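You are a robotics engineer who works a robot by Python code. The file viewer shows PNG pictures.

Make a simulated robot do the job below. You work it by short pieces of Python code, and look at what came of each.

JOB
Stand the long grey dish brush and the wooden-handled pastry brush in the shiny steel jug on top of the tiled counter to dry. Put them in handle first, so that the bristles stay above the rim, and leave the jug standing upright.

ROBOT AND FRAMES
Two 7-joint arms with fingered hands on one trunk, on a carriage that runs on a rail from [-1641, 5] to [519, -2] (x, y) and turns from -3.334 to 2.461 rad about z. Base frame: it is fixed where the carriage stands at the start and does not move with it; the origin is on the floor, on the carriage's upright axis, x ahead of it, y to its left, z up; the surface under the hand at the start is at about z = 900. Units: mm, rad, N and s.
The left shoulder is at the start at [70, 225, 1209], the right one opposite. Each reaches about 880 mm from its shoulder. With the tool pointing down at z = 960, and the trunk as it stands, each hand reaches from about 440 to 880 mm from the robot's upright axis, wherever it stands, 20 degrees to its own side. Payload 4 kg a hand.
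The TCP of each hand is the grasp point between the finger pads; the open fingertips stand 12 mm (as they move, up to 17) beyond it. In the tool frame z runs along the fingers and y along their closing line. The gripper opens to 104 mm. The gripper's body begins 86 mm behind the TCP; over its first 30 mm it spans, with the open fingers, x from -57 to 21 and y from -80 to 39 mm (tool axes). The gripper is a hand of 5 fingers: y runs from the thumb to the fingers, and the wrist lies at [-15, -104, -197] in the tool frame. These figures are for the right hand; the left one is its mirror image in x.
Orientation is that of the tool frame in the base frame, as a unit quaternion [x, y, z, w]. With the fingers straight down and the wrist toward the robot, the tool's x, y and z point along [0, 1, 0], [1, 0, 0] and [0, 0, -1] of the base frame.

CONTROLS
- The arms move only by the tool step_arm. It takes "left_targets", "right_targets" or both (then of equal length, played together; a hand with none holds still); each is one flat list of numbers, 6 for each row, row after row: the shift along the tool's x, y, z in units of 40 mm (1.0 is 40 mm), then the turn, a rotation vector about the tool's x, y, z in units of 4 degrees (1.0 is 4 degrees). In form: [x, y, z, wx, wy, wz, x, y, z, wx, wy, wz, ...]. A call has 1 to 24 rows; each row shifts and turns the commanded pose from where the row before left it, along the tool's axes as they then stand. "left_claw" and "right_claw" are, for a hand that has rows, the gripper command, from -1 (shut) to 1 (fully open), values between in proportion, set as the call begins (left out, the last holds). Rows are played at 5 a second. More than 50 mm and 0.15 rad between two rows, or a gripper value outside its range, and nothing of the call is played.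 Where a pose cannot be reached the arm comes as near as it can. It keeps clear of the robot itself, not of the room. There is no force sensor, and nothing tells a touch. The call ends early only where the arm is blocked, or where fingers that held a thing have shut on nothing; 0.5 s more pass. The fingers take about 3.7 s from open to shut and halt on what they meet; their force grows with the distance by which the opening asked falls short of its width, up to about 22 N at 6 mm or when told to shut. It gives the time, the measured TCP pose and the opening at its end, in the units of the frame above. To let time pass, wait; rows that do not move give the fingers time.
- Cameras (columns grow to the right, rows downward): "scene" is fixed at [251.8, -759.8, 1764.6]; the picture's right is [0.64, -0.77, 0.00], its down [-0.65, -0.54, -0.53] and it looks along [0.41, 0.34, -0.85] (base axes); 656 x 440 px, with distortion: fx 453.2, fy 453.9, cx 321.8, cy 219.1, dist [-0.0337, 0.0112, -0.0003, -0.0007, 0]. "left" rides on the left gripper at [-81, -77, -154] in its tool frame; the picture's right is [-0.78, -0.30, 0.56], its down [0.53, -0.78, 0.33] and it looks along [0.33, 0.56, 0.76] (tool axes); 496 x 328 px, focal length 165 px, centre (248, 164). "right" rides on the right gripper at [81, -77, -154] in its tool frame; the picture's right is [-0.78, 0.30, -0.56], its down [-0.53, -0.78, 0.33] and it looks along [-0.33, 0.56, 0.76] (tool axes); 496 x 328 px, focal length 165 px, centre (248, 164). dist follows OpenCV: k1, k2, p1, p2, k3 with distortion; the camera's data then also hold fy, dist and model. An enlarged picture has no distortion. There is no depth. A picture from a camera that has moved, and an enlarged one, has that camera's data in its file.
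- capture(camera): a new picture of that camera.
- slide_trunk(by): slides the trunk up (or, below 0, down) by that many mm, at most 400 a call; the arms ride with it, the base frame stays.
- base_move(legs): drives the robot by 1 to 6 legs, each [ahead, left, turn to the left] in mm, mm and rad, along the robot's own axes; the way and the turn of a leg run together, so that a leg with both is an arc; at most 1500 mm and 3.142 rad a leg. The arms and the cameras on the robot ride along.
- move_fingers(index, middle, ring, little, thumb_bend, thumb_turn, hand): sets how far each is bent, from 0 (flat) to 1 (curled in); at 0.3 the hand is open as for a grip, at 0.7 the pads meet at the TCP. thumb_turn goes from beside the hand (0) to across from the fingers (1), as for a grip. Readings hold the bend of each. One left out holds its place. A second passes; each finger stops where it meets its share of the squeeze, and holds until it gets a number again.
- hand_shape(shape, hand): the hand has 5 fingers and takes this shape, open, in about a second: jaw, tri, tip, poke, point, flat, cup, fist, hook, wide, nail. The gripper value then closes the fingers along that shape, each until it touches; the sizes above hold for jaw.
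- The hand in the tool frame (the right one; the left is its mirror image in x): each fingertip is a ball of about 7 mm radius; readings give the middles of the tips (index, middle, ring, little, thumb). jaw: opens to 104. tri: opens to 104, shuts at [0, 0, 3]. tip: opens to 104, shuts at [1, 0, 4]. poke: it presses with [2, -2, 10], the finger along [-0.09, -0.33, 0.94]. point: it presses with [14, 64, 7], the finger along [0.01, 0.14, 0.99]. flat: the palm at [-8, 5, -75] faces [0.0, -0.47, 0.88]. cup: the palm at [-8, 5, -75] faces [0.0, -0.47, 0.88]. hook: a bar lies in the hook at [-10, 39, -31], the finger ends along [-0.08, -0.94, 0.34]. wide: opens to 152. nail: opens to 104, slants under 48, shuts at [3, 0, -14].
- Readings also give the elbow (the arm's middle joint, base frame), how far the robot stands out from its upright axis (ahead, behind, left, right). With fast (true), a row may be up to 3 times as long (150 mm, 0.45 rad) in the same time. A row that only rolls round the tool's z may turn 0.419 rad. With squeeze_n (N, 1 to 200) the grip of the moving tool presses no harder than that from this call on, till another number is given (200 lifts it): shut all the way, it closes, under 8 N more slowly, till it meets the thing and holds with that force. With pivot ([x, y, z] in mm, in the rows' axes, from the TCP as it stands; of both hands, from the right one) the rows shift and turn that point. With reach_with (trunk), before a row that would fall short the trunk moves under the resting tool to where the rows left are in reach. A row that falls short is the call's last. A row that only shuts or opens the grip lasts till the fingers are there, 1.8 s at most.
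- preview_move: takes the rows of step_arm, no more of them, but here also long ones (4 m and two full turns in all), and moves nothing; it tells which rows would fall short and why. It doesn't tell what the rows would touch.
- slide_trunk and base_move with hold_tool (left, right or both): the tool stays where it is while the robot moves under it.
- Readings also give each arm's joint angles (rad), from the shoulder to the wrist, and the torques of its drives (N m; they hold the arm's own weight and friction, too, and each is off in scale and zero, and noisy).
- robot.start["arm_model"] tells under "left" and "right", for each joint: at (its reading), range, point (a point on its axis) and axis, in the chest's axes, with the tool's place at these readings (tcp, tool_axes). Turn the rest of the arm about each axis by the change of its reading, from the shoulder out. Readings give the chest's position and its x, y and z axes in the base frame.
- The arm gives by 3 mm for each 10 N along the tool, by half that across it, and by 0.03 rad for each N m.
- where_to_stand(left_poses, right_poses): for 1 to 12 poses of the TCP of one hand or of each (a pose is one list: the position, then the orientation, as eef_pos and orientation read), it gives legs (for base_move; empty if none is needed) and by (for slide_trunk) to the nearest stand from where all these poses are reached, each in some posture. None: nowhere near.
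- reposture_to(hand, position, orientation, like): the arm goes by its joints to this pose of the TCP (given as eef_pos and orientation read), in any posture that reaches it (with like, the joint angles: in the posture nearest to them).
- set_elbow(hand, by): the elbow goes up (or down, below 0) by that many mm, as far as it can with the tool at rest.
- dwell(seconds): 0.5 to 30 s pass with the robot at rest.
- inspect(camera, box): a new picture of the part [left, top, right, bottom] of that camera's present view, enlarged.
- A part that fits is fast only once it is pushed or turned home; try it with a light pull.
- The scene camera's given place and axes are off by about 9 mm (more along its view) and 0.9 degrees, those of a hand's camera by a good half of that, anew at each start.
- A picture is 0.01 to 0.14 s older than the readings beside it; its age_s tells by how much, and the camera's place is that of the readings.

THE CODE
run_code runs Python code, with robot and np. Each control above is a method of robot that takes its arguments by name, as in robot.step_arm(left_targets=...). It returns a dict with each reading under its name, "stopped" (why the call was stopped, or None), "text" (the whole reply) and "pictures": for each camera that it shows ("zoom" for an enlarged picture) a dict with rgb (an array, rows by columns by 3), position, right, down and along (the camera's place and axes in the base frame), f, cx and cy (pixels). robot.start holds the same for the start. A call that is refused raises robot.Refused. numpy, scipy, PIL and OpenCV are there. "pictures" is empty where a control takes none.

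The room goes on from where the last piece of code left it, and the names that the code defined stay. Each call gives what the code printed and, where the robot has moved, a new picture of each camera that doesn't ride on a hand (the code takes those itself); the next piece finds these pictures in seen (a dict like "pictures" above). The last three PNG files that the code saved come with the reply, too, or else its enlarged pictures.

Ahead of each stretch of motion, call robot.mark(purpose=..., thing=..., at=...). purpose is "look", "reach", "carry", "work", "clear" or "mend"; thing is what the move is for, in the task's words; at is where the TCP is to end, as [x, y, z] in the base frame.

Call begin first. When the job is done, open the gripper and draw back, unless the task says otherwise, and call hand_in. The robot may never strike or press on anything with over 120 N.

Request:
begin()

```text
The code runs in /workdir/runs/start0.
time: 0.0
left_eef_pos: [619.1, -81.3, 1205.9]
left_orientation: [0.708, 0.707, 0.0, -0.001]
left_finger_gap: 103.5
left_shape: jaw
left_bend: [0.3, 0.3, 0.3, 0.3, 0.3, 0.97]
left_fingertips: [[-6.2, 57.9, 2.6], [11.8, 59.6, 3.9], [28.2, 59.8, 0.3], [42.5, 57.4, -18.6], [-0.6, -58.4, 2.1]]
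left_joint angles: [1.925, 0.04, -1.478, 1.206, -1.871, 1.539, -1.984]
left_joint torques: [18.99, 2.35, 5.81, -0.64, -0.75, -0.21, 0.22]
left_elbow: [390.0, 220.8, 1327.8]
right_eef_pos: [349.9, -532.9, 1110.0]
right_orientation: [0.707, 0.707, 0.0, 0.0]
right_finger_gap: 103.3
right_shape: jaw
right_bend: [0.3, 0.3, 0.3, 0.3, 0.3, 0.97]
right_fingertips: [[5.6, 57.9, 3.2], [-10.2, 58.8, 4.4], [-27.9, 59.7, 0.3], [-42.7, 56.0, -19.3], [0.1, -58.9, 1.6]]
right_joint angles: [-0.281, 1.068, 1.105, 2.037, 1.354, -1.801, 0.009]
right_joint torques: [2.89, 17.75, 5.57, 1.3, 0.0, 0.68, -0.25]
right_elbow: [37.4, -530.5, 1065.4]
trunk travel left (down, up): [-704.0, 236.0]
robot x, y, heading: [-2.5, -0.9, -0.007]
stands out: [739.0, 1862.0, 286.0, 604.0]
chest position: [-0.5, -0.5, 1209.9]
chest axes: [[1.0, 0.0, 0.0], [0.0, 1.0, 0.0], [0.0, 0.0, 1.0]]
at 0 s; pictures: scene
```

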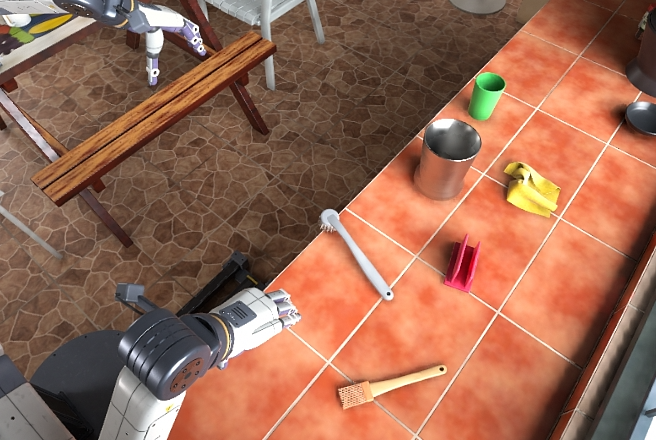

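```python
s=robot.start
print(s.keys())
print(s['arm_model'])
print({k:v for k,v in s['pictures']['scene'].items() if k!='rgb'})
from PIL import Image
def save(p,n): Image.fromarray(np.asarray(p['rgb']).astype('uint8')).save(n)
Z={}
for n,b in dict(dish=[300,195,420,315],pastry=[325,340,465,430],jug=[390,100,510,215]).items():
    r=robot.inspect(camera='scene',box=b)
    Z[n]=r['pictures']['zoom']; save(Z[n],n+'.png')
    print({k:v for k,v in Z[n].items() if k!='rgb'},Z[n]['rgb'].shape)
```

```text
dict_keys(['stopped', 'text', 'time', 'left_eef_pos', 'left_orientation', 'left_finger_gap', 'left_shape', 'left_bend', 'left_fingertips', 'left_joint angles', 'left_joint torques', 'left_elbow', 'right_eef_pos', 'right_orientation', 'right_finger_gap', 'right_shape', 'right_bend', 'right_fingertips', 'right_joint angles', 'right_joint torques', 'right_elbow', 'trunk travel left (down, up)', 'robot x, y, heading', 'stands out', 'chest position', 'chest axes', 'pictures', 'arm_model'])
{'left': {'at': [1.9244, 0.04049, -1.47899, 1.2055, -1.87169, 1.53903, -1.98496], 'range': [[-1.15192, 2.96706], [-0.40143, 2.56563], [-2.56563, 2.56563], [0.03491, 2.51327], [-2.86234, 2.86234], [-2.00713, 2.00713], [-3.00197, 3.00197]], 'point': [[70.0, 155.0, 0.0], [70.0, 225.0, 0.0], [165.6, 229.1, 35.3], [388.8, 218.9, 119.6], [441.1, 133.0, 147.6], [515.2, -66.0, 194.8], [548.3, -66.0, 150.9]], 'axis': [[0.0, -1.0, 0.0], [-0.3463, 0.0, 0.9381], [-0.9374, -0.0405, -0.346], [0.3483, -0.0915, -0.9329], [-0.3405, 0.9149, -0.2169], [0.7309, 0.4027, 0.551], [-0.602, 0.0, 0.7985]], 'slides': [False, False, False, False, False, False, False], 'tcp': [619.7, -81.0, -2.4], 'tool_axes': [[-0.0002, 1.0, -0.0001], [1.0, 0.0002, 0.0002], [0.0002, -0.0001, -1.0]]}, 'right': {'at': [-0.28117, 1.06727, 1.1041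, 2.0375, 1.3542, -1.80101, 0.0096], 'range': [[-1.15192, 2.96706], [-0.40143, 2.56563], [-2.56563, 2.56563], [0.03491, 2.51327], [-2.86234, 2.86234], [-2.00713, 2.00713], [-3.00197, 3.00197]], 'point': [[70.0, -155.0, 0.0], [70.0, -225.0, 0.0], [56.3, -314.4, -47.3], [37.4, -531.4, -145.1], [106.4, -550.0, -69.0], [245.7, -548.0, 98.1], [278.9, -548.0, 54.2]], 'axis': [[0.0, -1.0, 0.0], [-0.9607, 0.0, 0.2775], [-0.1339, -0.8759, -0.4635], [-0.7486, -0.2171, 0.6265], [0.6402, 0.0093, 0.7682], [0.0077, -1.0, 0.0057], [0.6018, 0.0, -0.7986]], 'slides': [False, False, False, False, False, False, False], 'tcp': [350.2, -533.0, -99.1], 'tool_axes': [[0.0, 1.0, 0.0], [1.0, 0.0, 0.0], [0.0, 0.0, -1.0]]}}
{'position': array([ 251.8, -759.8, 1764.6]), 'right': array([ 0.6404, -0.7681,  0.    ]), 'down': array([-0.6509, -0.5427, -0.5308]), 'along': array([ 0.4077,  0.3399, -0.8475]), 'f': 453.2, 'cx': 321.8, 'cy': 219.1, 'fy': 453.9, 'dist': array([-0.0337,  0.0112, -0.0003, -0.0007,  0.    ]), 'model': 'radial', 'age_s': 0.041}
{'position': array([ 251.8, -759.8, 1764.6]), 'right': array([ 0.6404, -0.7681,  0.    ]), 'down': array([-0.6509, -0.5427, -0.5308]), 'along': array([ 0.4077,  0.3399, -0.8475]), 'f': 1672.6, 'cx': 186.3, 'cy': 88.9, 'age_s': 0.041} (444, 656, 3)
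{'position': array([ 251.8, -759.8, 1764.6]), 'right': array([ 0.6404, -0.7681,  0.    ]), 'down': array([-0.6509, -0.5427, -0.5308]), 'along': array([ 0.4077,  0.3399, -0.8475]), 'f': 2100.2, 'cx': -15.0, 'cy': -551.7, 'age_s': 0.041} (444, 656, 3)
{'position': array([ 251.8, -759.8, 1764.6]), 'right': array([ 0.6404, -0.7681,  0.    ]), 'down': array([-0.6509, -0.5427, -0.5308]), 'along': array([ 0.4077,  0.3399, -0.8475]), 'f': 1737.4, 'cx': -166.8, 'cy': 459.3, 'age_s': 0.041} (444, 656, 3)
at 0 s; pictures: dish.png, pastry.png, jug.png
```

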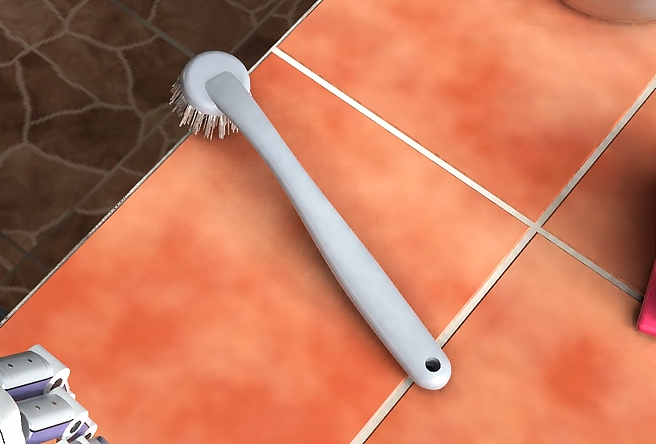

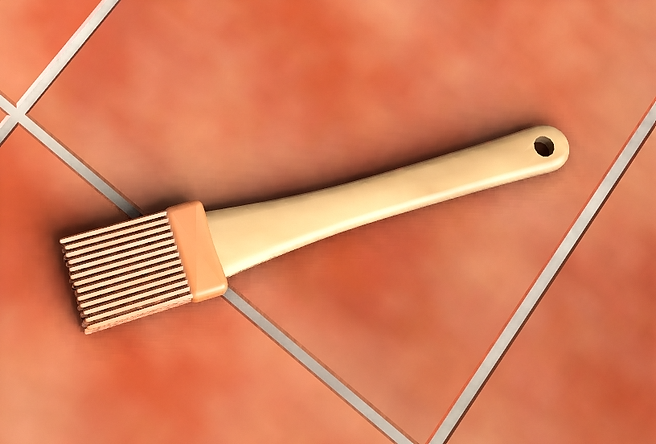

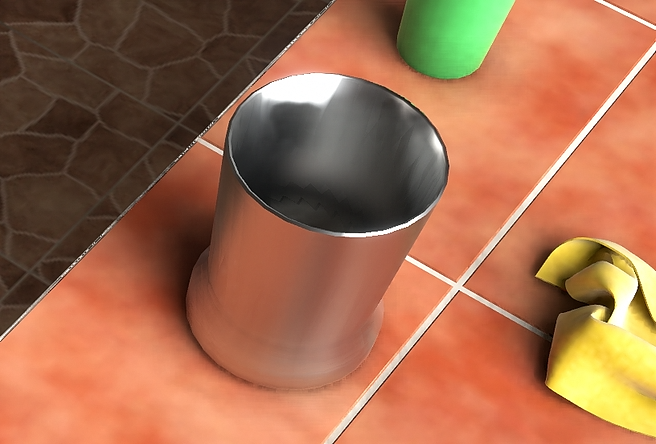

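```python
import cv2
from scipy.spatial.transform import Rotation as Rot
def ray(p,u,v):
    if 'dist' in p and p.get('dist') is not None:
        K=np.array([[p['f'],0,p['cx']],[0,p.get('fy',p['f']),p['cy']],[0,0,1]])
        x,y=cv2.undistortPoints(np.array([[[u,v]]],float),K,np.array(p['dist']))[0,0]
    else:
        x=(u-p['cx'])/p['f'];y=(v-p['cy'])/p.get('fy',p['f'])
    d=x*np.array(p['right'])+y*np.array(p['down'])+np.array(p['along'])
    return np.array(p['position'],float),d/np.linalg.norm(d)
def onz(p,u,v,z):
    o,d=ray(p,u,v);return o+d*(z-o[2])/d[2]
def proj(p,X):
    X=np.array(X,float)-p['position']
    x=X@p['right']/(X@p['along']);y=X@p['down']/(X@p['along'])
    if p.get('dist') is not None:
        k1,k2,p1,p2,k3=p['dist'];r2=x*x+y*y;c=1+k1*r2+k2*r2*r2+k3*r2**3
        x,y=x*c+2*p1*x*y+p2*(r2+2*x*x),y*c+p1*(r2+2*y*y)+2*p2*x*y
    return np.array([p['f']*x+p['cx'],p.get('fy',p['f'])*y+p['cy']])
np.set_printoptions(precision=1,suppress=True)
print('dish end',onz(Z['dish'],432,366,912),'head',onz(Z['dish'],215,82,945),'bristle',onz(Z['dish'],205,125,900))
print('pastry hole',onz(Z['pastry'],543,146,910),'end',onz(Z['pastry'],568,142,905),'neck',onz(Z['pastry'],217,242,910),'tip',onz(Z['pastry'],73,285,905))
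print('jug base',[onz(Z['jug'],u,v,900) for u,v in [(187,305),(220,365),(290,390),(350,372),(383,320)]])
for z in (1030,1050,1070):print('rim',[onz(Z['jug'],u,v,z) for u,v in [(227,140),(320,72),(449,165),(350,236)]])
H0={}
for c in('left','right'):
    H0[c]=robot.capture(camera=c)['pictures'][c];save(H0[c],c+'.png');print({k:v for k,v in H0[c].items() if k!='rgb'})
```

```text
dish end [ 610.9 -634.8  912. ] head [ 660.4 -440.8  945. ] bristle [ 655.2 -438.1  900. ]
pastry hole [ 553.6 -796.9  910. ] end [ 563.2 -804.   905. ] neck [ 441.3 -719.1  910. ] tip [ 394.  -685.5  905. ]
jug base [array([ 895.5, -509.5,  900. ]), array([ 870.2, -550.3,  900. ]), array([ 881.7, -592.8,  900. ]), array([ 916.3, -613.7,  900. ]), array([ 963.4, -609.1,  900. ])]
rim [array([ 910.5, -499.7, 1030. ]), array([ 989.5, -512.3, 1030. ]), array([ 974.1, -605.1, 1030. ]), array([ 894.6, -589. , 1030. ])]
rim [array([ 892.6, -506.8, 1050. ]), array([ 969.4, -519. , 1050. ]), array([ 954.5, -609.3, 1050. ]), array([ 877.1, -593.7, 1050. ])]
rim [array([ 874.6, -513.9, 1070. ]), array([ 949.3, -525.8, 1070. ]), array([ 934.8, -613.5, 1070. ]), array([ 859.6, -598.3, 1070. ])]
{'position': array([ 542.4, -162.4, 1359.7]), 'right': array([-0.3, -0.8, -0.6]), 'down': array([-0.8,  0.5, -0.3]), 'along': array([ 0.6,  0.3, -0.8]), 'f': 164.6, 'cx': 248.0, 'cy': 164.0, 'age_s': 0.019}
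{'position': array([ 272.4, -451.4, 1264. ]), 'right': array([ 0.3, -0.8,  0.6]), 'down': array([-0.8, -0.5, -0.3]), 'along': array([ 0.6, -0.3, -0.8]), 'f': 164.6, 'cx': 248.0, 'cy': 164.0, 'age_s': 0.016}
at 0 s; pictures: left.png, right.png
```

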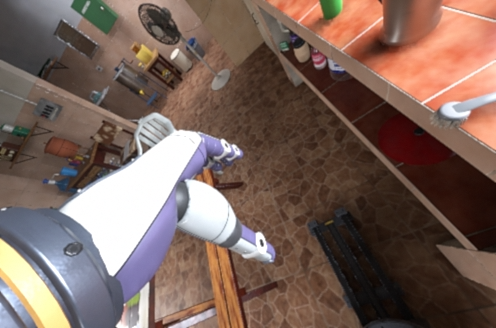

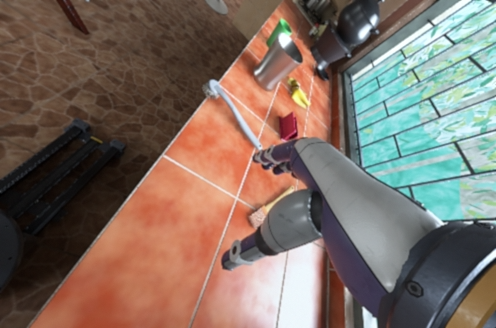

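```python
for n,c,b in [('rdish','right',[185,65,285,165]),('rjug','right',[235,15,325,105]),('ldish','left',[365,0,496,140])]:
    Z[n]=robot.inspect(camera=c,box=b)['pictures']['zoom'];save(Z[n],n+'.png')
    print({k:v for k,v in Z[n].items() if k in('f','cx','cy')},Z[n]['rgb'].shape)
```

```text
{'f': 539.9, 'cx': 290.6, 'cy': 324.7} (328, 496, 3)
{'f': 599.8, 'cx': 131.4, 'cy': 543.0} (328, 496, 3)
{'f': 385.6, 'cx': -85.0, 'cy': 384.2} (328, 496, 3)
at 0 s; pictures: rdish.png, rjug.png, ldish.png
```

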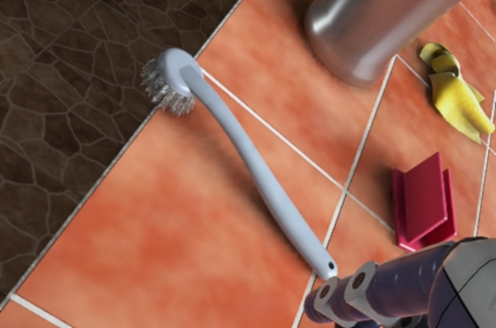

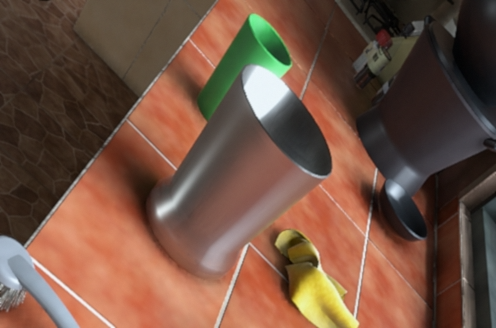

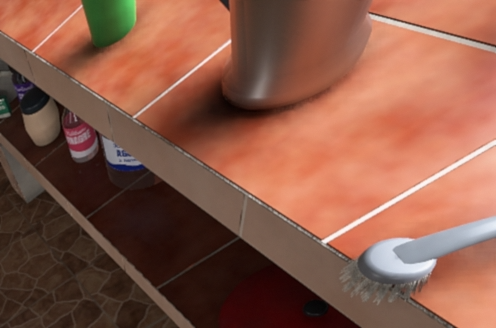

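```python
def tri(*obs):
    A=np.zeros((3,3));b=np.zeros(3);L=[]
    for p,u,v in obs:
        o,d=ray(p,u,v);M=np.eye(3)-np.outer(d,d);A+=M;b+=M@o;L.append((o,M))
    X=np.linalg.solve(A,b)
    return X,np.array([np.linalg.norm(M@(X-o)) for o,M in L])
S0=robot.start['pictures']['scene']
print('edge corner',tri((Z['dish'],273,48),(Z['ldish'],325,241)),onz(Z['dish'],273,48,900),onz(Z['ldish'],325,241,900),onz(Z['rjug'],24,252,900))
print('cross',tri((Z['dish'],536,227),(Z['rdish'],345,190)),onz(Z['dish'],536,227,900),onz(Z['rdish'],345,190,900))
print('edge2',tri((Z['jug'],197,139),(Z['rjug'],127,119),(Z['ldish'],135,116)),onz(Z['jug'],197,139,900),onz(Z['rjug'],127,119,900),onz(Z['ldish'],135,116,900))
print('cross2',tri((Z['jug'],458,287),(Z['rjug'],248,243)),onz(Z['jug'],458,287,900),onz(Z['rjug'],248,243,900))
print('cross0',tri((S0,329,362),(H0['right'],237,198)),onz(S0,329,362,900),onz(H0['right'],237,198,900))
print('hole',tri((Z['dish'],432,365),(Z['rdish'],331,265)))
print('head handle tip',tri((Z['dish'],217,78),(Z['rdish'],185,69),(Z['ldish'],399,253)))
print('head',tri((Z['dish'],215,80),(Z['rdish'],181,70),(Z['ldish'],396,257)))
```

```text
edge corner (array([ 741.5, -428.2,  882.4]), array([6., 6.])) [ 725.1 -435.1  900. ] [ 740.3 -420.5  900. ] [ 731.2 -418.4  900. ]
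cross (array([ 735.7, -623.1,  889.9]), array([6.2, 6.2])) [ 725.  -629.3  900. ] [ 729.9 -615.4  900. ]
edge2 (array([1037.8, -424. ,  893.5]), array([15. ,  7.4,  9.9])) [1015.1 -437.9  900. ] [1031.7 -417.7  900. ] [1045.1 -423.2  900. ]
cross2 (array([1030. , -623.6,  891.8]), array([8.4, 8.4])) [1016. -632.  900.] [1024.6 -615.1  900. ]
cross0 (array([ 436.6, -624.2,  884.6]), array([0.8, 0.8])) [ 432.6 -626.8  900. ] [ 430.7 -617.   900. ]
hole (array([ 619. , -630.1,  903.5]), array([4.7, 4.7]))
head handle tip (array([ 682. , -425. ,  924.3]), array([9.1, 7.3, 5.5]))
head (array([ 681.5, -423.3,  921. ]), array([9.2, 7.9, 5.4]))
at 0 s; pictures: none, as the robot has not moved
```

```python
for n,c,b in [('slh','scene',[110,0,230,100]),('rp','right',[215,165,305,250]),('srh','scene',[100,260,320,410])]:
    Z[n]=robot.inspect(camera=c,box=b)['pictures']['zoom'];save(Z[n],n+'.png')
```

```text
at 0 s; pictures: slh.png, rp.png, srh.png
```

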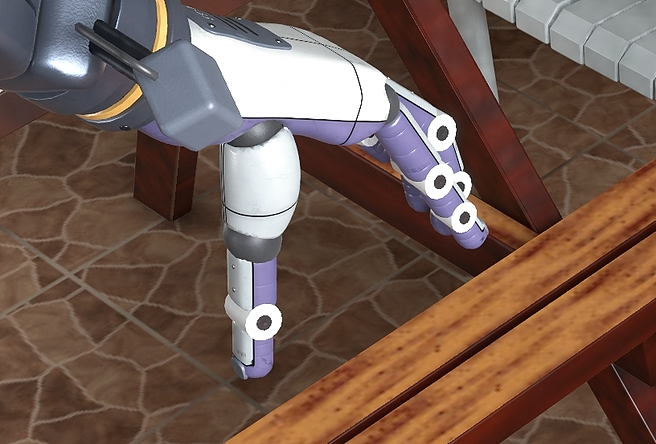

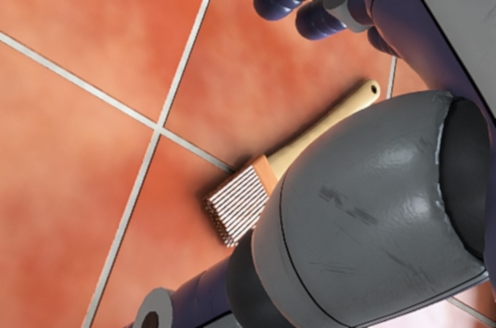

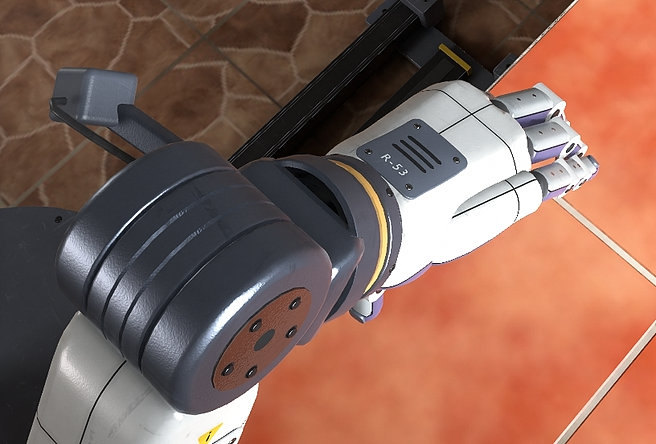

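```python
from PIL import ImageDraw
def pose(r,h='right'): return np.array(r[h+'_eef_pos'],float),Rot.from_quat(r[h+'_orientation']).as_matrix()
def tips(r,h='right'):
    p,R=pose(r,h);return p+np.array(r[h+'_fingertips'])@R.T
def overlay(p,pts,name,rad=7,scale=2,lines=()):
    im=Image.fromarray(p['rgb'].astype('uint8'));im=im.resize((im.width*scale,im.height*scale),Image.BICUBIC);d=ImageDraw.Draw(im)
    for X in pts:
        u,v=(proj(p,X)+.5)*scale;rr=max(1,rad*p['f']/((X-p['position'])@p['along'])*scale)
        d.ellipse([u-rr,v-rr,u+rr,v+rr],outline=(0,255,0))
    for L in lines:
        d.line([tuple((proj(p,X)+.5)*scale) for X in L],fill=(0,255,255))
    im.save(name)
Z['rt']=robot.inspect(camera='right',box=[200,135,310,280])['pictures']['zoom']
Z['lt']=robot.inspect(camera='left',box=[190,130,300,275])['pictures']['zoom']
overlay(Z['slh'],tips(s,'left'),'a.png');overlay(Z['rt'],tips(s),'b.png',scale=3);overlay(Z['lt'],tips(s,'left'),'c.png',scale=3)
```

```text
at 0 s; pictures: a.png, b.png, c.png
```

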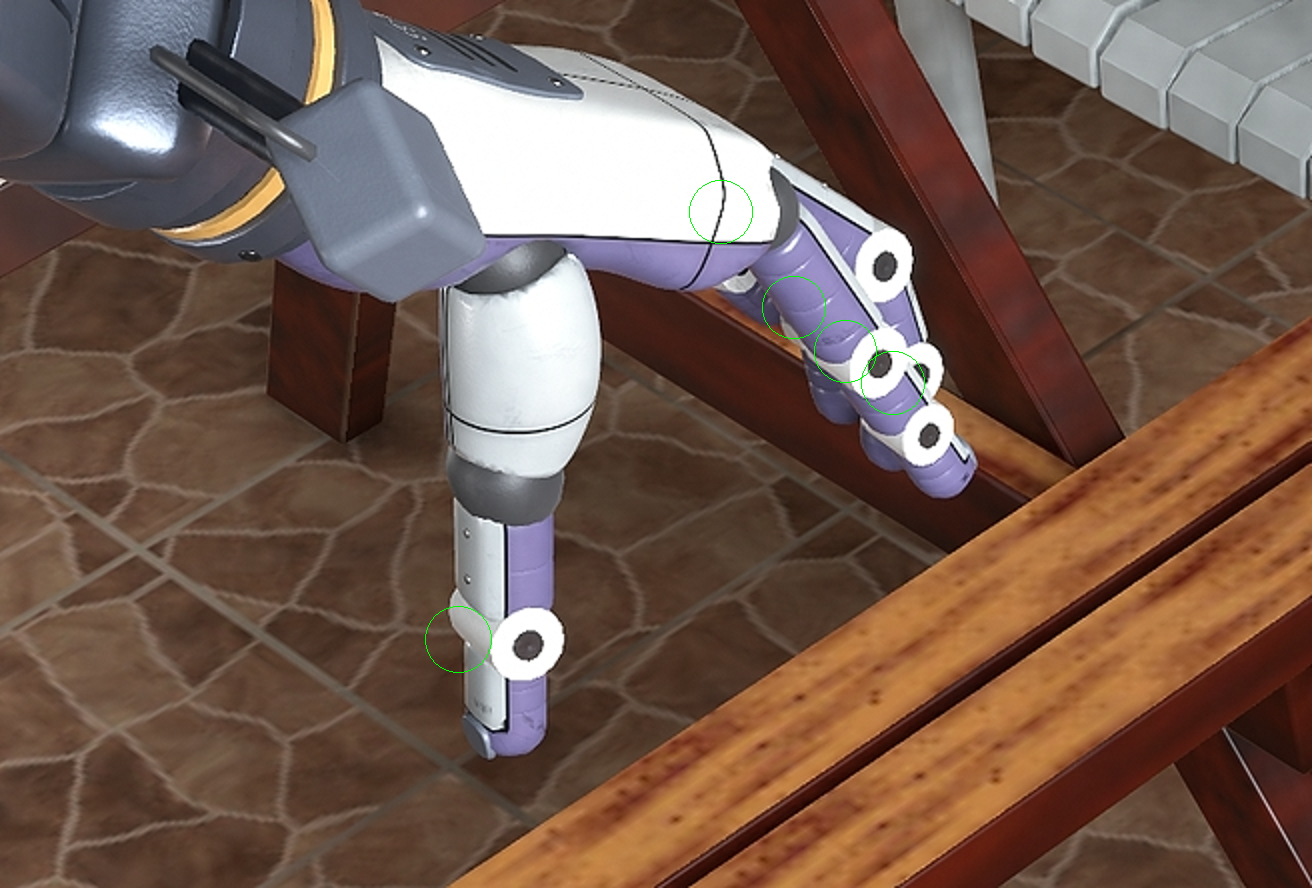

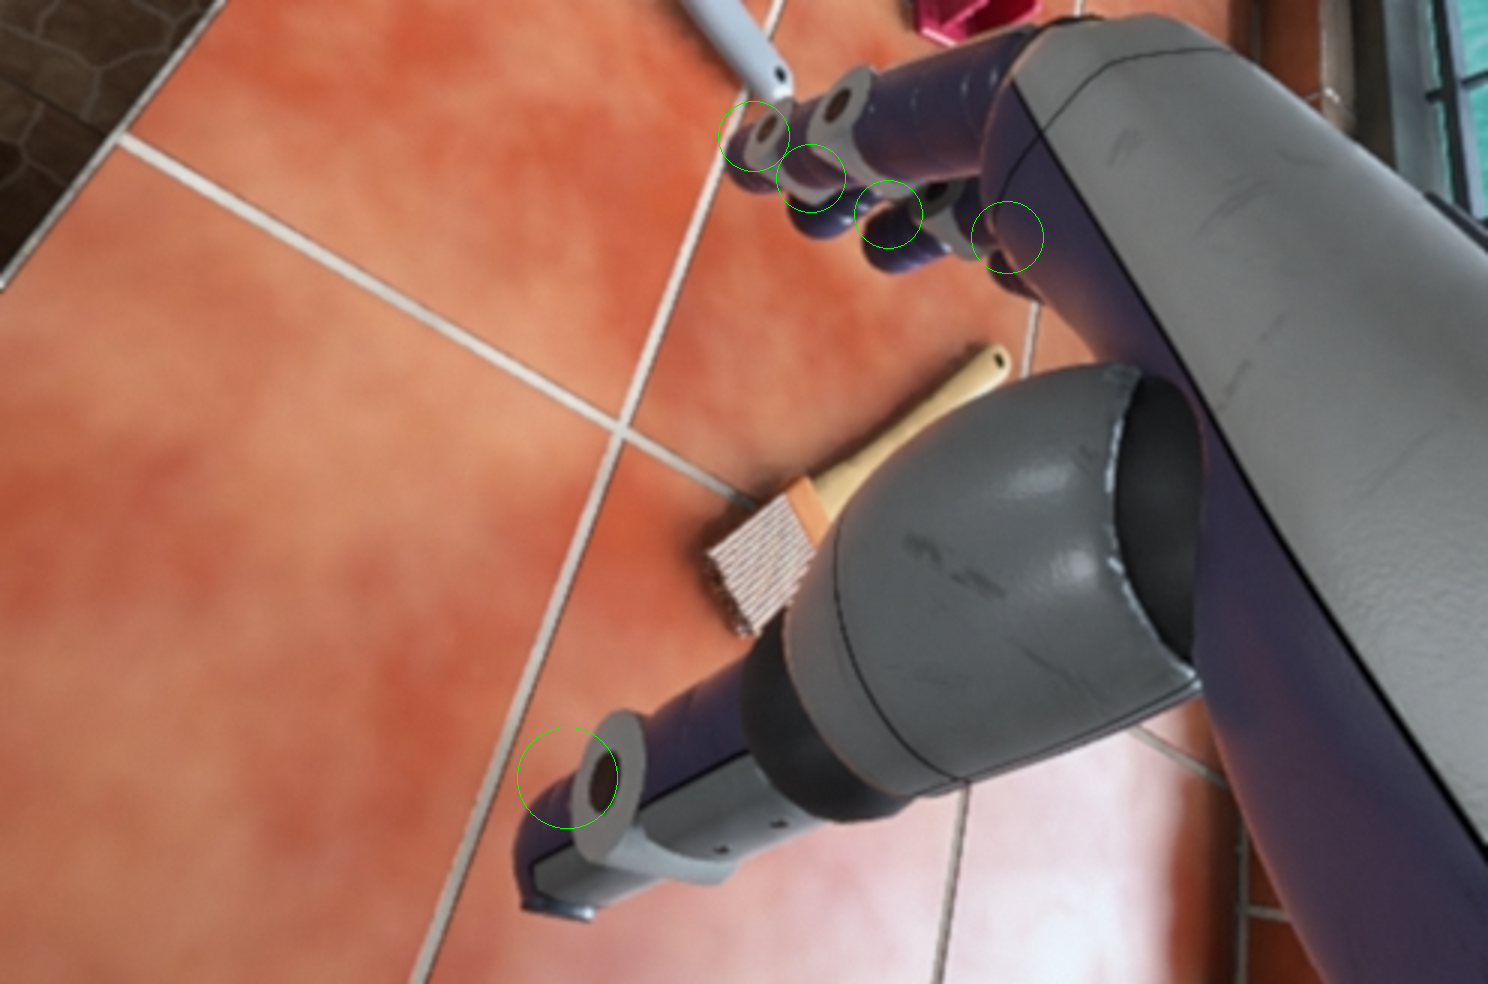

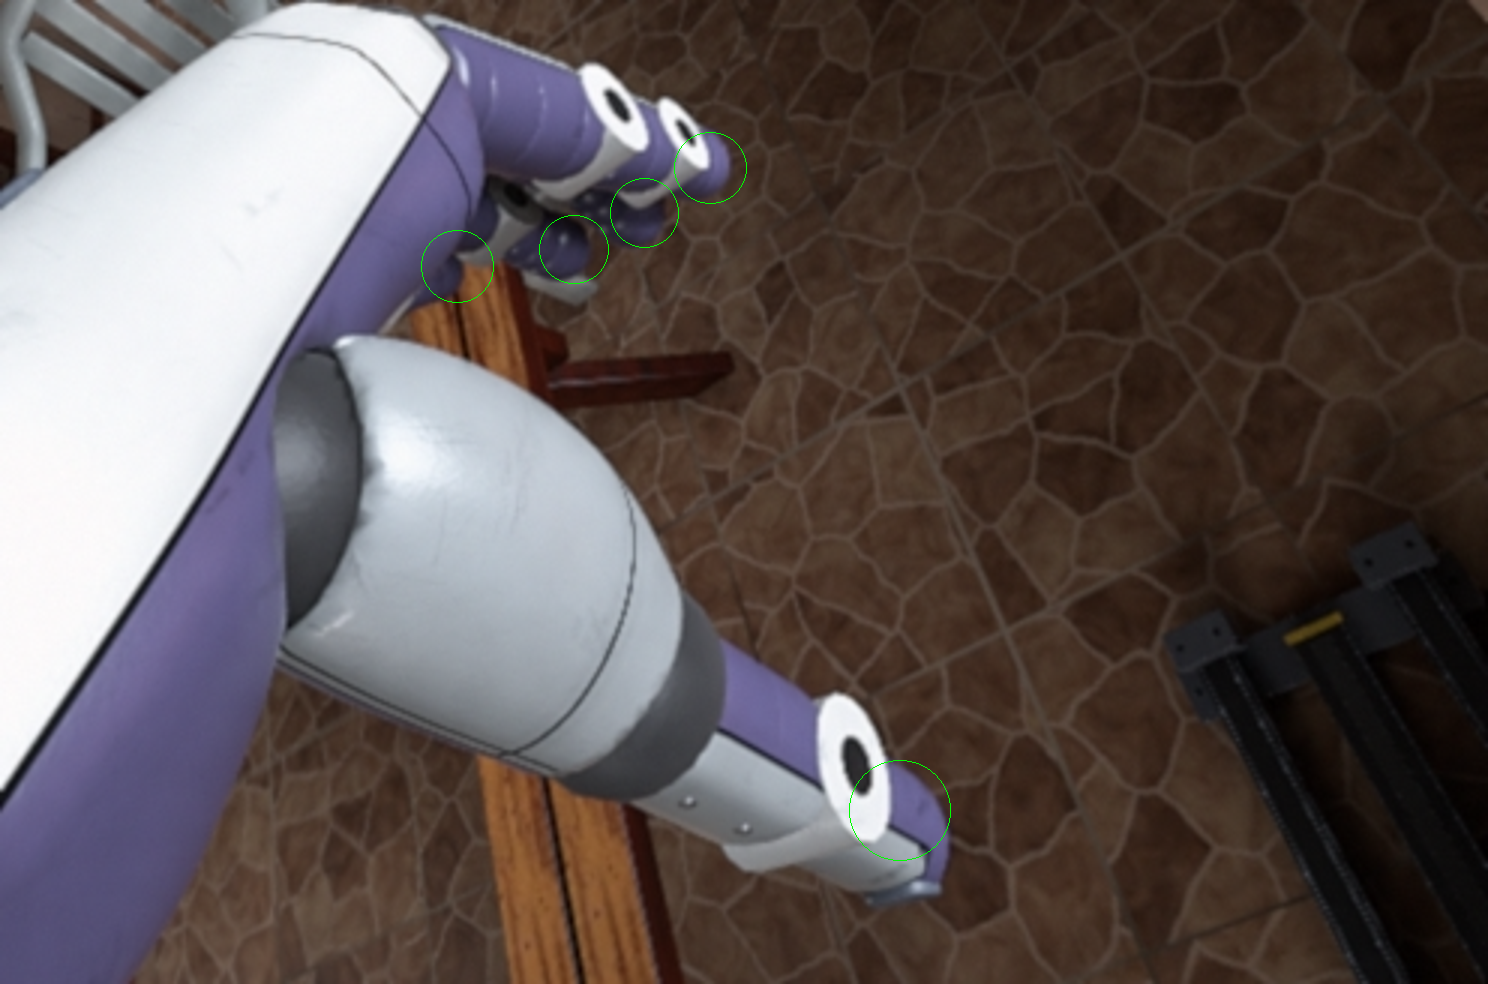

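```python
from scipy.optimize import least_squares
for n in('dish','pastry','jug','slh','srh'):Z[n]['cam']='scene'
S0['cam']='scene'
for n in('rdish','rjug','rp','rt'):Z[n]['cam']='right'
for n in('ldish','lt'):Z[n]['cam']='left'
for c in H0:H0[c]['cam']=c
CAL={c:np.zeros(6) for c in('scene','right','left')}
def cor(p,cal=None):
    c=(cal or CAL)[p['cam']];M=np.column_stack([p['right'],p['down'],p['along']])
    q=dict(p);q['position']=p['position']+M@c[:3];M2=M@Rot.from_rotvec(np.radians(c[3:])).as_matrix()
    q['right'],q['down'],q['along']=M2.T;return q
KN=[] # pic,u,v,X,sigma mm
tl,tr=tips(s,'left'),tips(s)
for i,(u,v) in {0:(942,467),1:(888,441),2:(838,394),4:(513,722)}.items():KN.append((Z['slh'],u/2-.5,v/2-.5,tl[i],1.5))
for i,(u,v) in {0:(757,160),1:(820,206),2:(893,240),4:(562,845)}.items():KN.append((Z['rt'],u/3-.5,v/3-.5,tr[i],1.2 if i<4 else 2.5))
for i,(u,v) in {0:(697,168),1:(633,213),2:(556,248),4:(900,825)}.items():KN.append((Z['lt'],u/3-.5,v/3-.5,tl[i],1.2 if i<4 else 2.5))
PT={ # name: (on counter, obs)
'e1':(1,[(Z['dish'],273,48),(Z['ldish'],325,241),(Z['rjug'],24,252)]),
'c1':(1,[(Z['dish'],536,227),(Z['rdish'],345,190)]),
'e2':(1,[(Z['jug'],197,139),(Z['rjug'],127,119),(Z['ldish'],135,116)]),
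'c2':(1,[(Z['jug'],458,287),(Z['rjug'],248,243)]),
'c0':(1,[(Z['pastry'],16,115),(Z['rp'],159,129),(Z['rt'],622/3-.5,429/3-.5)]),
'dh':(0,[(Z['dish'],432,365),(Z['rdish'],331,265),(Z['rt'],780/3-.5,75/3-.5)]),
'ph':(0,[(Z['pastry'],543,146),(Z['rp'],373,89)]),
'pf':(0,[(Z['pastry'],200,202),(Z['rp'],264,155)]),
'dt':(0,[(Z['dish'],216,77),(Z['rdish'],185,68),(Z['ldish'],399,254)]),
}
def BA():
    global CAL,ZC,P3
    names=list(PT);X0=[tri(*[(cor(p),u,v) for p,u,v in PT[n][1]])[0] for n in names]
    def f(x):
        cal={c:x[6*i:6*i+6] for i,c in enumerate(('scene','right','left'))};r=[]
        r+=list(cal['scene']/[6,6,9,.6,.6,.6])+list(cal['right']/[3,3,5,.35,.35,.35])+list(cal['left']/[3,3,5,.35,.35,.35])+[(x[18]-900)/6]
        def e(p,u,v,X):
            q=cor(p,cal);return (proj(q,X)-[u,v])/q['f'],((X-q['position'])@q['along'])
        for p,u,v,X,sg in KN:
            a,d=e(p,u,v,X);r+=list(a*d/sg)
        for i,n in enumerate(names):
            X=x[19+3*i:22+3*i]
            if PT[n][0]:r.append((X[2]-x[18])/.5)
            for p,u,v in PT[n][1]:
                a,d=e(p,u,v,X);r+=list(a/np.hypot(1/p['f'],.6/d))
        return np.array(r)
    o=least_squares(f,np.r_[CAL['scene'],CAL['right'],CAL['left'],900,np.ravel(X0)],loss='soft_l1',f_scale=2)
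    x=o.x;CAL={c:x[6*i:6*i+6] for i,c in enumerate(('scene','right','left'))};ZC=x[18];P3={n:x[19+3*i:22+3*i] for i,n in enumerate(names)}
    sd=np.sqrt(np.diag(np.linalg.inv(o.jac.T@o.jac)))
    print(CAL,'zc',ZC,sd[18],'cost',o.cost,len(o.fun),np.abs(o.fun).max())
    for i,n in enumerate(names):print(n,P3[n],sd[19+3*i:22+3*i])
BA()
```

```text
{'scene': array([-2.2, -1.4, -9.9,  0.8, -0.2, -0.1]), 'right': array([-1.6, -5. ,  6. ,  0. ,  0.3,  0. ]), 'left': array([ 1.7, -0.8,  3. , -0.3,  0.2,  0.2])} zc 899.355082695188 3.18551040406384 cost 9.45649938783706 94 1.6799724504021396
e1 [ 737.4 -418.7  899.3] [3.  1.4 3.2]
c1 [ 737.1 -616.7  899.3] [3.6 2.  3.2]
e2 [1036.4 -419.4  899.5] [5.2 1.8 3.2]
c2 [1035.8 -618.1  899.2] [5.8 2.2 3.2]
c0 [ 436.9 -616.   899.4] [1.8 2.1 3.2]
dh [ 620.4 -622.9  912.7] [3.  2.  3.5]
ph [ 562.6 -788.3  906.9] [3.  3.1 3.6]
pf [ 455.4 -695.4  909. ] [2.2 2.6 3.5]
dt [ 680.1 -419.   934.2] [2.7 1.3 3. ]
at 0 s; pictures: none, as the robot has not moved
```

```python
C={k:cor(v) for k,v in Z.items()}
rim=[(C['jug'],u,v) for u,v in [(227,140),(243,99),(280,77),(320,72),(380,86),(425,117),(449,165),(436,205),(400,229),(350,237),(290,222),(248,190)]]+[(C['rjug'],u,v) for u,v in [(252,65),(243,78),(252,110),(280,150),(305,171),(322,177),(332,165),(322,133),(298,97),(275,75)]]
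def fc(x,obs): return [np.linalg.norm(onz(p,u,v,x[2])[:2]-x[:2])-x[3] for p,u,v in obs]
o=least_squares(fc,[930,-550,1050,55],args=(rim,));print(o.x,o.fun);RIM=o.x
base=[(C['jug'],u,v) for u,v in [(187,305),(196,338),(220,365),(290,390),(350,372),(383,320)]]+[(C['rjug'],u,v) for u,v in [(147,210),(165,250),(205,277)]]+[(C['ldish'],u,v) for u,v in [(225,97),(260,110),(320,93),(365,55)]]
o=least_squares(lambda x:fc(np.array([x[0],x[1],902,x[2]]),base),[930,-550,55]);print(o.x,o.fun);BASE=o.x
def circ(c,r):return [np.array(c)+[r*np.cos(t),r*np.sin(t),0] for t in np.linspace(0,2*np.pi,50)]
L=[circ(RIM[:3],RIM[3]),circ([BASE[0],BASE[1],902],BASE[2])]
overlay(C['jug'],[],'a.png',lines=L);overlay(C['rjug'],[],'b.png',lines=L)
for n,u,v in [('end',569,142),('neckA',206,211),('neckB',227,275),('ferA',167,208),('ferB',194,300),('tipA',60,239),('tipB',84,330),('A2',290,196),('B2',303,245),('A3',400,168),('B3',412,209)]:print(n,onz(C['pastry'],u,v,907))
```

```text
[ 942.2 -543.4 1050.1   61.3] [-0.3  1.   1.4  0.7 -0.9 -1.   0.4  0.9  0.6  0.8  0.  -0.9 -0.7 -2.4
 -0.1  1.4  0.2 -0.8 -1.3 -1.   1.1  0.9]
[ 944.9 -543.4   60.5] [-0.6  0.1  0.5  0.4 -1.7  2.2 -1.9 -0.6 -4.  -0.9  1.7  2.4  2.2]
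end [ 570.8 -795.5  907. ]
neckA [ 454.8 -699.1  907. ]
neckB [ 440.7 -719.9  907. ]
ferA [ 445.7 -686.5  907. ]
ferB [ 425.  -715.5  907. ]
tipA [ 409.2 -661.3  907. ]
tipB [ 388.9 -689.5  907. ]
A2 [ 481.  -721.3  907. ]
B2 [ 469.  -736.2  907. ]
A3 [ 518.3 -748.9  907. ]
B3 [ 508.1 -761.4  907. ]
at 0 s; pictures: a.png, b.png
```

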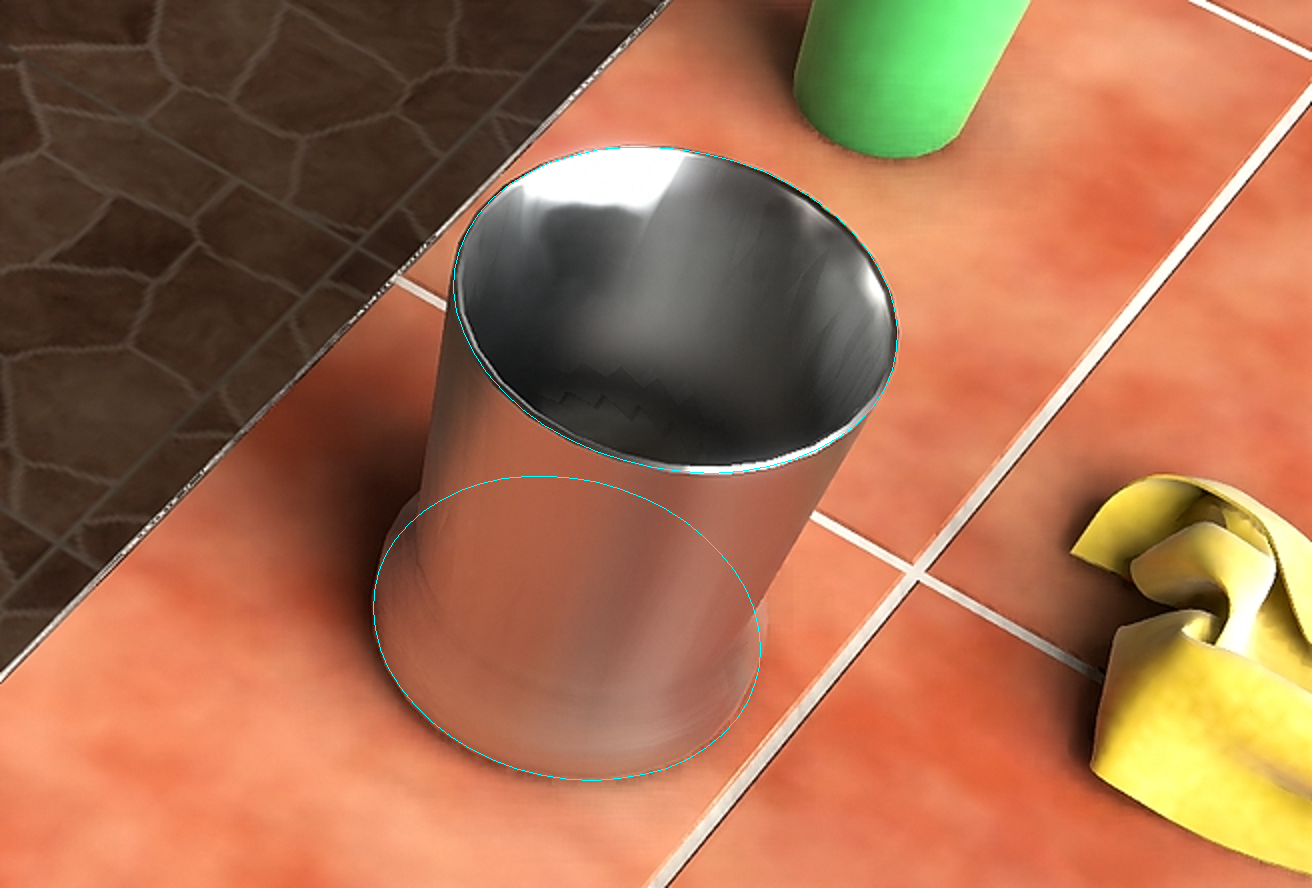

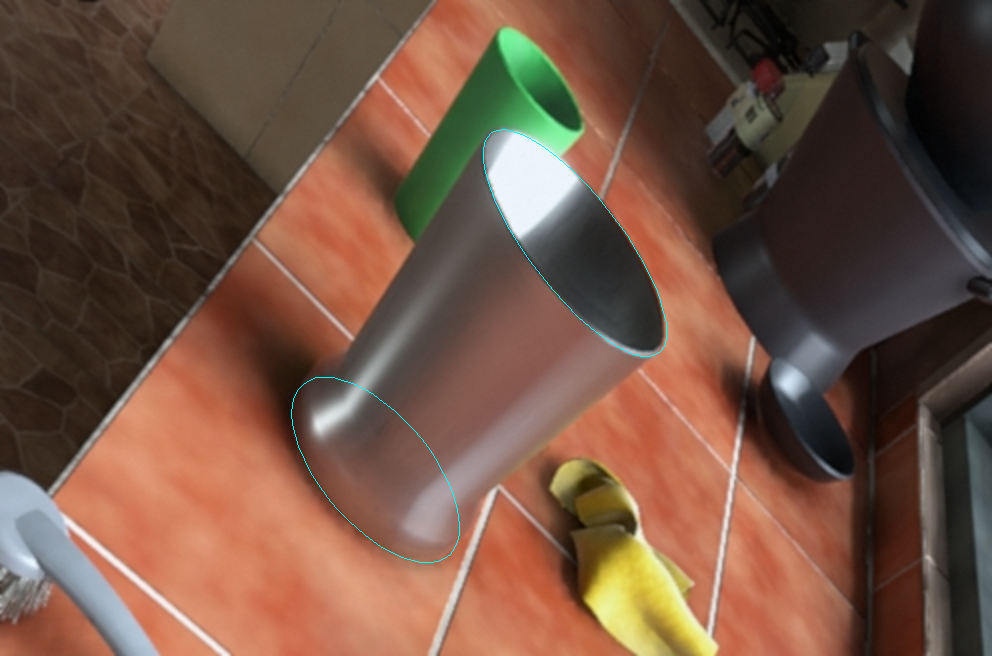

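```python
from scipy.spatial.transform import Slerp
from scipy.interpolate import PchipInterpolator
UP=np.array([0,0,1.]);unit=lambda v:np.array(v,float)/np.linalg.norm(v)
def graspR(h,th):
    h=unit([h[0],h[1],0]);t=np.radians(th);x=h*np.cos(t)-UP*np.sin(t);z=-h*np.sin(t)-UP*np.cos(t)
    return np.column_stack([x,np.cross(z,x),z])
def path(W,step=35,ang=.11,ease=True):
    P=np.array([w[0] for w in W]);R0=W[0][1]
    V=np.array([Rot.from_matrix(R0.T@w[1]).as_rotvec() for w in W])
    t=np.r_[0,np.cumsum([max(np.linalg.norm(P[i+1]-P[i])/step,Rot.from_matrix(W[i][1].T@W[i+1][1]).magnitude()/ang,.2) for i in range(len(W)-1)])]
    n=int(np.ceil(t[-1]))+(1 if ease else 0);w=np.ones(n)
    if ease and n>2:w[0]=w[-1]=.5
    ts=np.r_[0,np.cumsum(w)]/w.sum()*t[-1]
    fp,fv=PchipInterpolator(t,P),PchipInterpolator(t,V)
    return [(fp(a),R0@Rot.from_rotvec(fv(a)).as_matrix()) for a in ts]
def rows(Q):
    o=[]
    for (p,R),(q,S) in zip(Q,Q[1:]):o+=list(R.T@(q-p)/40)+list(np.degrees(Rot.from_matrix(R.T@S).as_rotvec())/4)
    return [float(a) for a in o]
def show(r):
    for k in('stopped','time','right_eef_pos','right_orientation','right_finger_gap','right_bend','right_fingertips','right_joint angles','right_joint torques','right_elbow','chest position'):print(k,r.get(k))
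cur=s
pE=np.array([570.8,-795.5,904]);hP=unit(np.array([399,-675.4,904])-pE);gP=pE+hP*158;gP[2]=907
RgP=graspR(hP,42);pre=gP-RgP[:,2]*8+UP*45
Q=path([pose(cur),(pre,RgP)]);print(len(Q),gP,pre)
print(robot.preview_move(right_targets=rows(Q+[(pre-UP*45,RgP)]))['text'])
save(robot.inspect(camera='scene',box=[330,372,400,416])['pictures']['zoom'],'a.png')
overlay(robot.inspect(camera='right',box=[240,195,285,230])['pictures']['zoom'],[],'b.png')
```

```text
13 [ 441.3 -705.   907. ] [ 436.9 -701.9  957.9]
every row is in reach
right fingertips at the last pose, as now bent (base frame): [[468.0, -653.0, 906.0], [480.0, -660.0, 917.0], [488.0, -665.0, 931.0], [486.0, -666.0, 956.0], [404.0, -751.0, 911.0]]
at 0 s; pictures: scene, a.png, b.png
```

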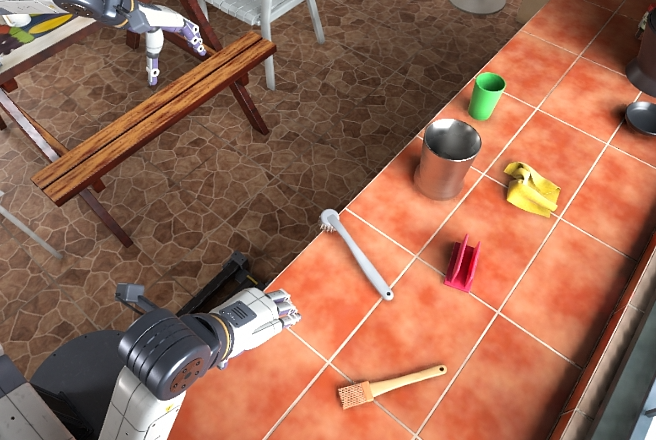

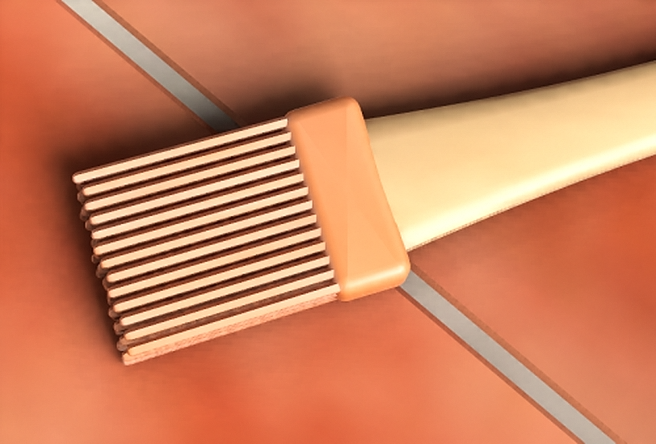

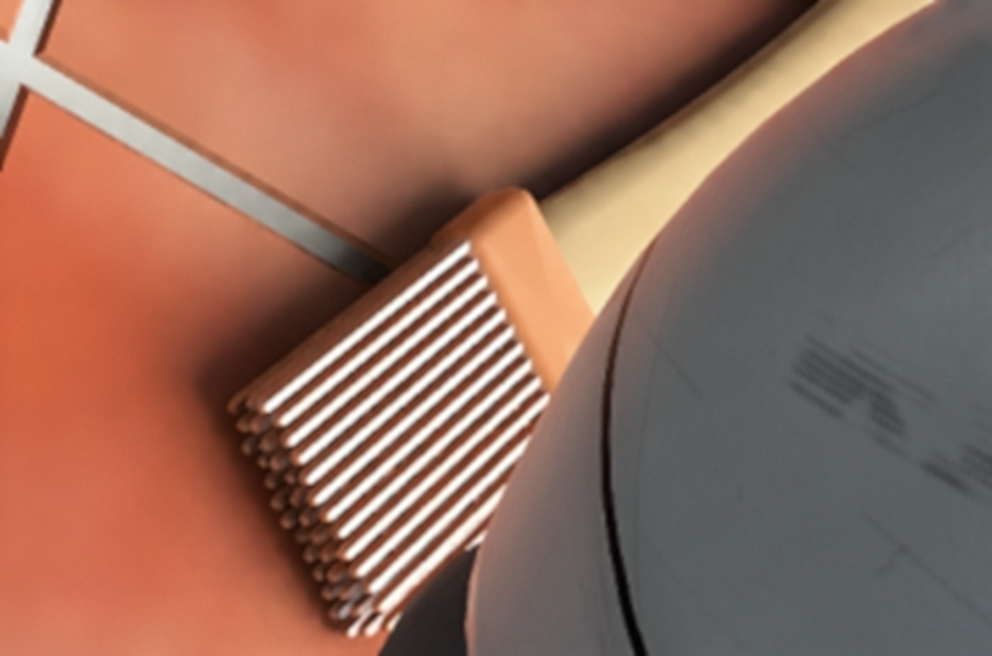

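```python
robot.mark(purpose='reach',thing='wooden-handled pastry brush',at=gP.tolist())
cur=robot.hand_shape(shape='tip',hand='right');show(cur)
def go(W,claw=None,step=35,ang=.11,ease=True,**k):
    global cur
    Q=path([pose(cur)]+W,step,ang,ease)
    if claw is not None:k['right_claw']=claw
    cur=robot.step_arm(right_targets=rows(Q),**k);show(cur);print('tips',tips(cur))
def cap(c,box=None):
    p=robot.inspect(camera=c,box=[int(a) for a in box])['pictures']['zoom'] if box is not None else robot.capture(camera=c)['pictures'][c]
    p['cam']=c;return p
go([(pre,RgP)],claw=-0.02)
Z['p1']=cap('right');Z['p1z']=cap('right',[170,130,310,270])
overlay(cor(Z['p1']),tips(cur),'a.png');overlay(cor(Z['p1z']),list(tips(cur))+[gP],'b.png',scale=3,lines=[[pE+UP*5,pE+hP*210+UP*5]])
```

```text
stopped None
time 0.9
right_eef_pos [349.8, -533.0, 1110.1]
right_orientation [0.707, 0.707, 0.0, 0.0]
right_finger_gap 103.4
right_bend [0.31, 0.9, 0.92, 0.92, 0.3, 0.97]
right_fingertips [[0.6, 58.5, 3.6], [-9.1, -4.5, -41.9], [-25.0, -8.1, -51.3], [-36.2, -10.0, -55.8], [0.1, -58.9, 1.6]]
right_joint angles [-0.281, 1.068, 1.105, 2.039, 1.354, -1.801, 0.01]
right_joint torques [2.75, 18.18, 5.53, 1.46, 0.05, 0.69, -0.27]
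right_elbow [37.4, -530.5, 1065.4]
chest position [-0.5, -0.5, 1209.9]
stopped None
time 3.7
right_eef_pos [439.0, -701.8, 956.5]
right_orientation [0.28, 0.89, -0.106, 0.343]
right_finger_gap 50.3
right_bend [0.5, 0.93, 0.95, 0.96, 0.51, 1.0]
right_fingertips [[0.2, 32.7, 4.0], [-9.5, -3.9, -47.7], [-25.2, -6.4, -54.9], [-36.2, -8.0, -61.7], [-0.3, -33.4, 2.6]]
right_joint angles [-0.159, 0.942, 0.826, 1.333, 1.51, -1.316, -1.89]
right_joint torques [4.2, 22.17, 6.21, 5.63, 0.93, 0.47, -0.22]
right_elbow [50.7, -511.9, 1021.1]
chest position [-0.4, -0.7, 1209.9]
tips [[ 459.8 -676.4  953.5]
 [ 416.2 -690.9  998.3]
 [ 420.4 -696.9 1014.1]
 [ 422.4 -700.3 1026.5]
 [ 421.5 -730.3  954.7]]
at 4 s; pictures: scene, a.png, b.png
```

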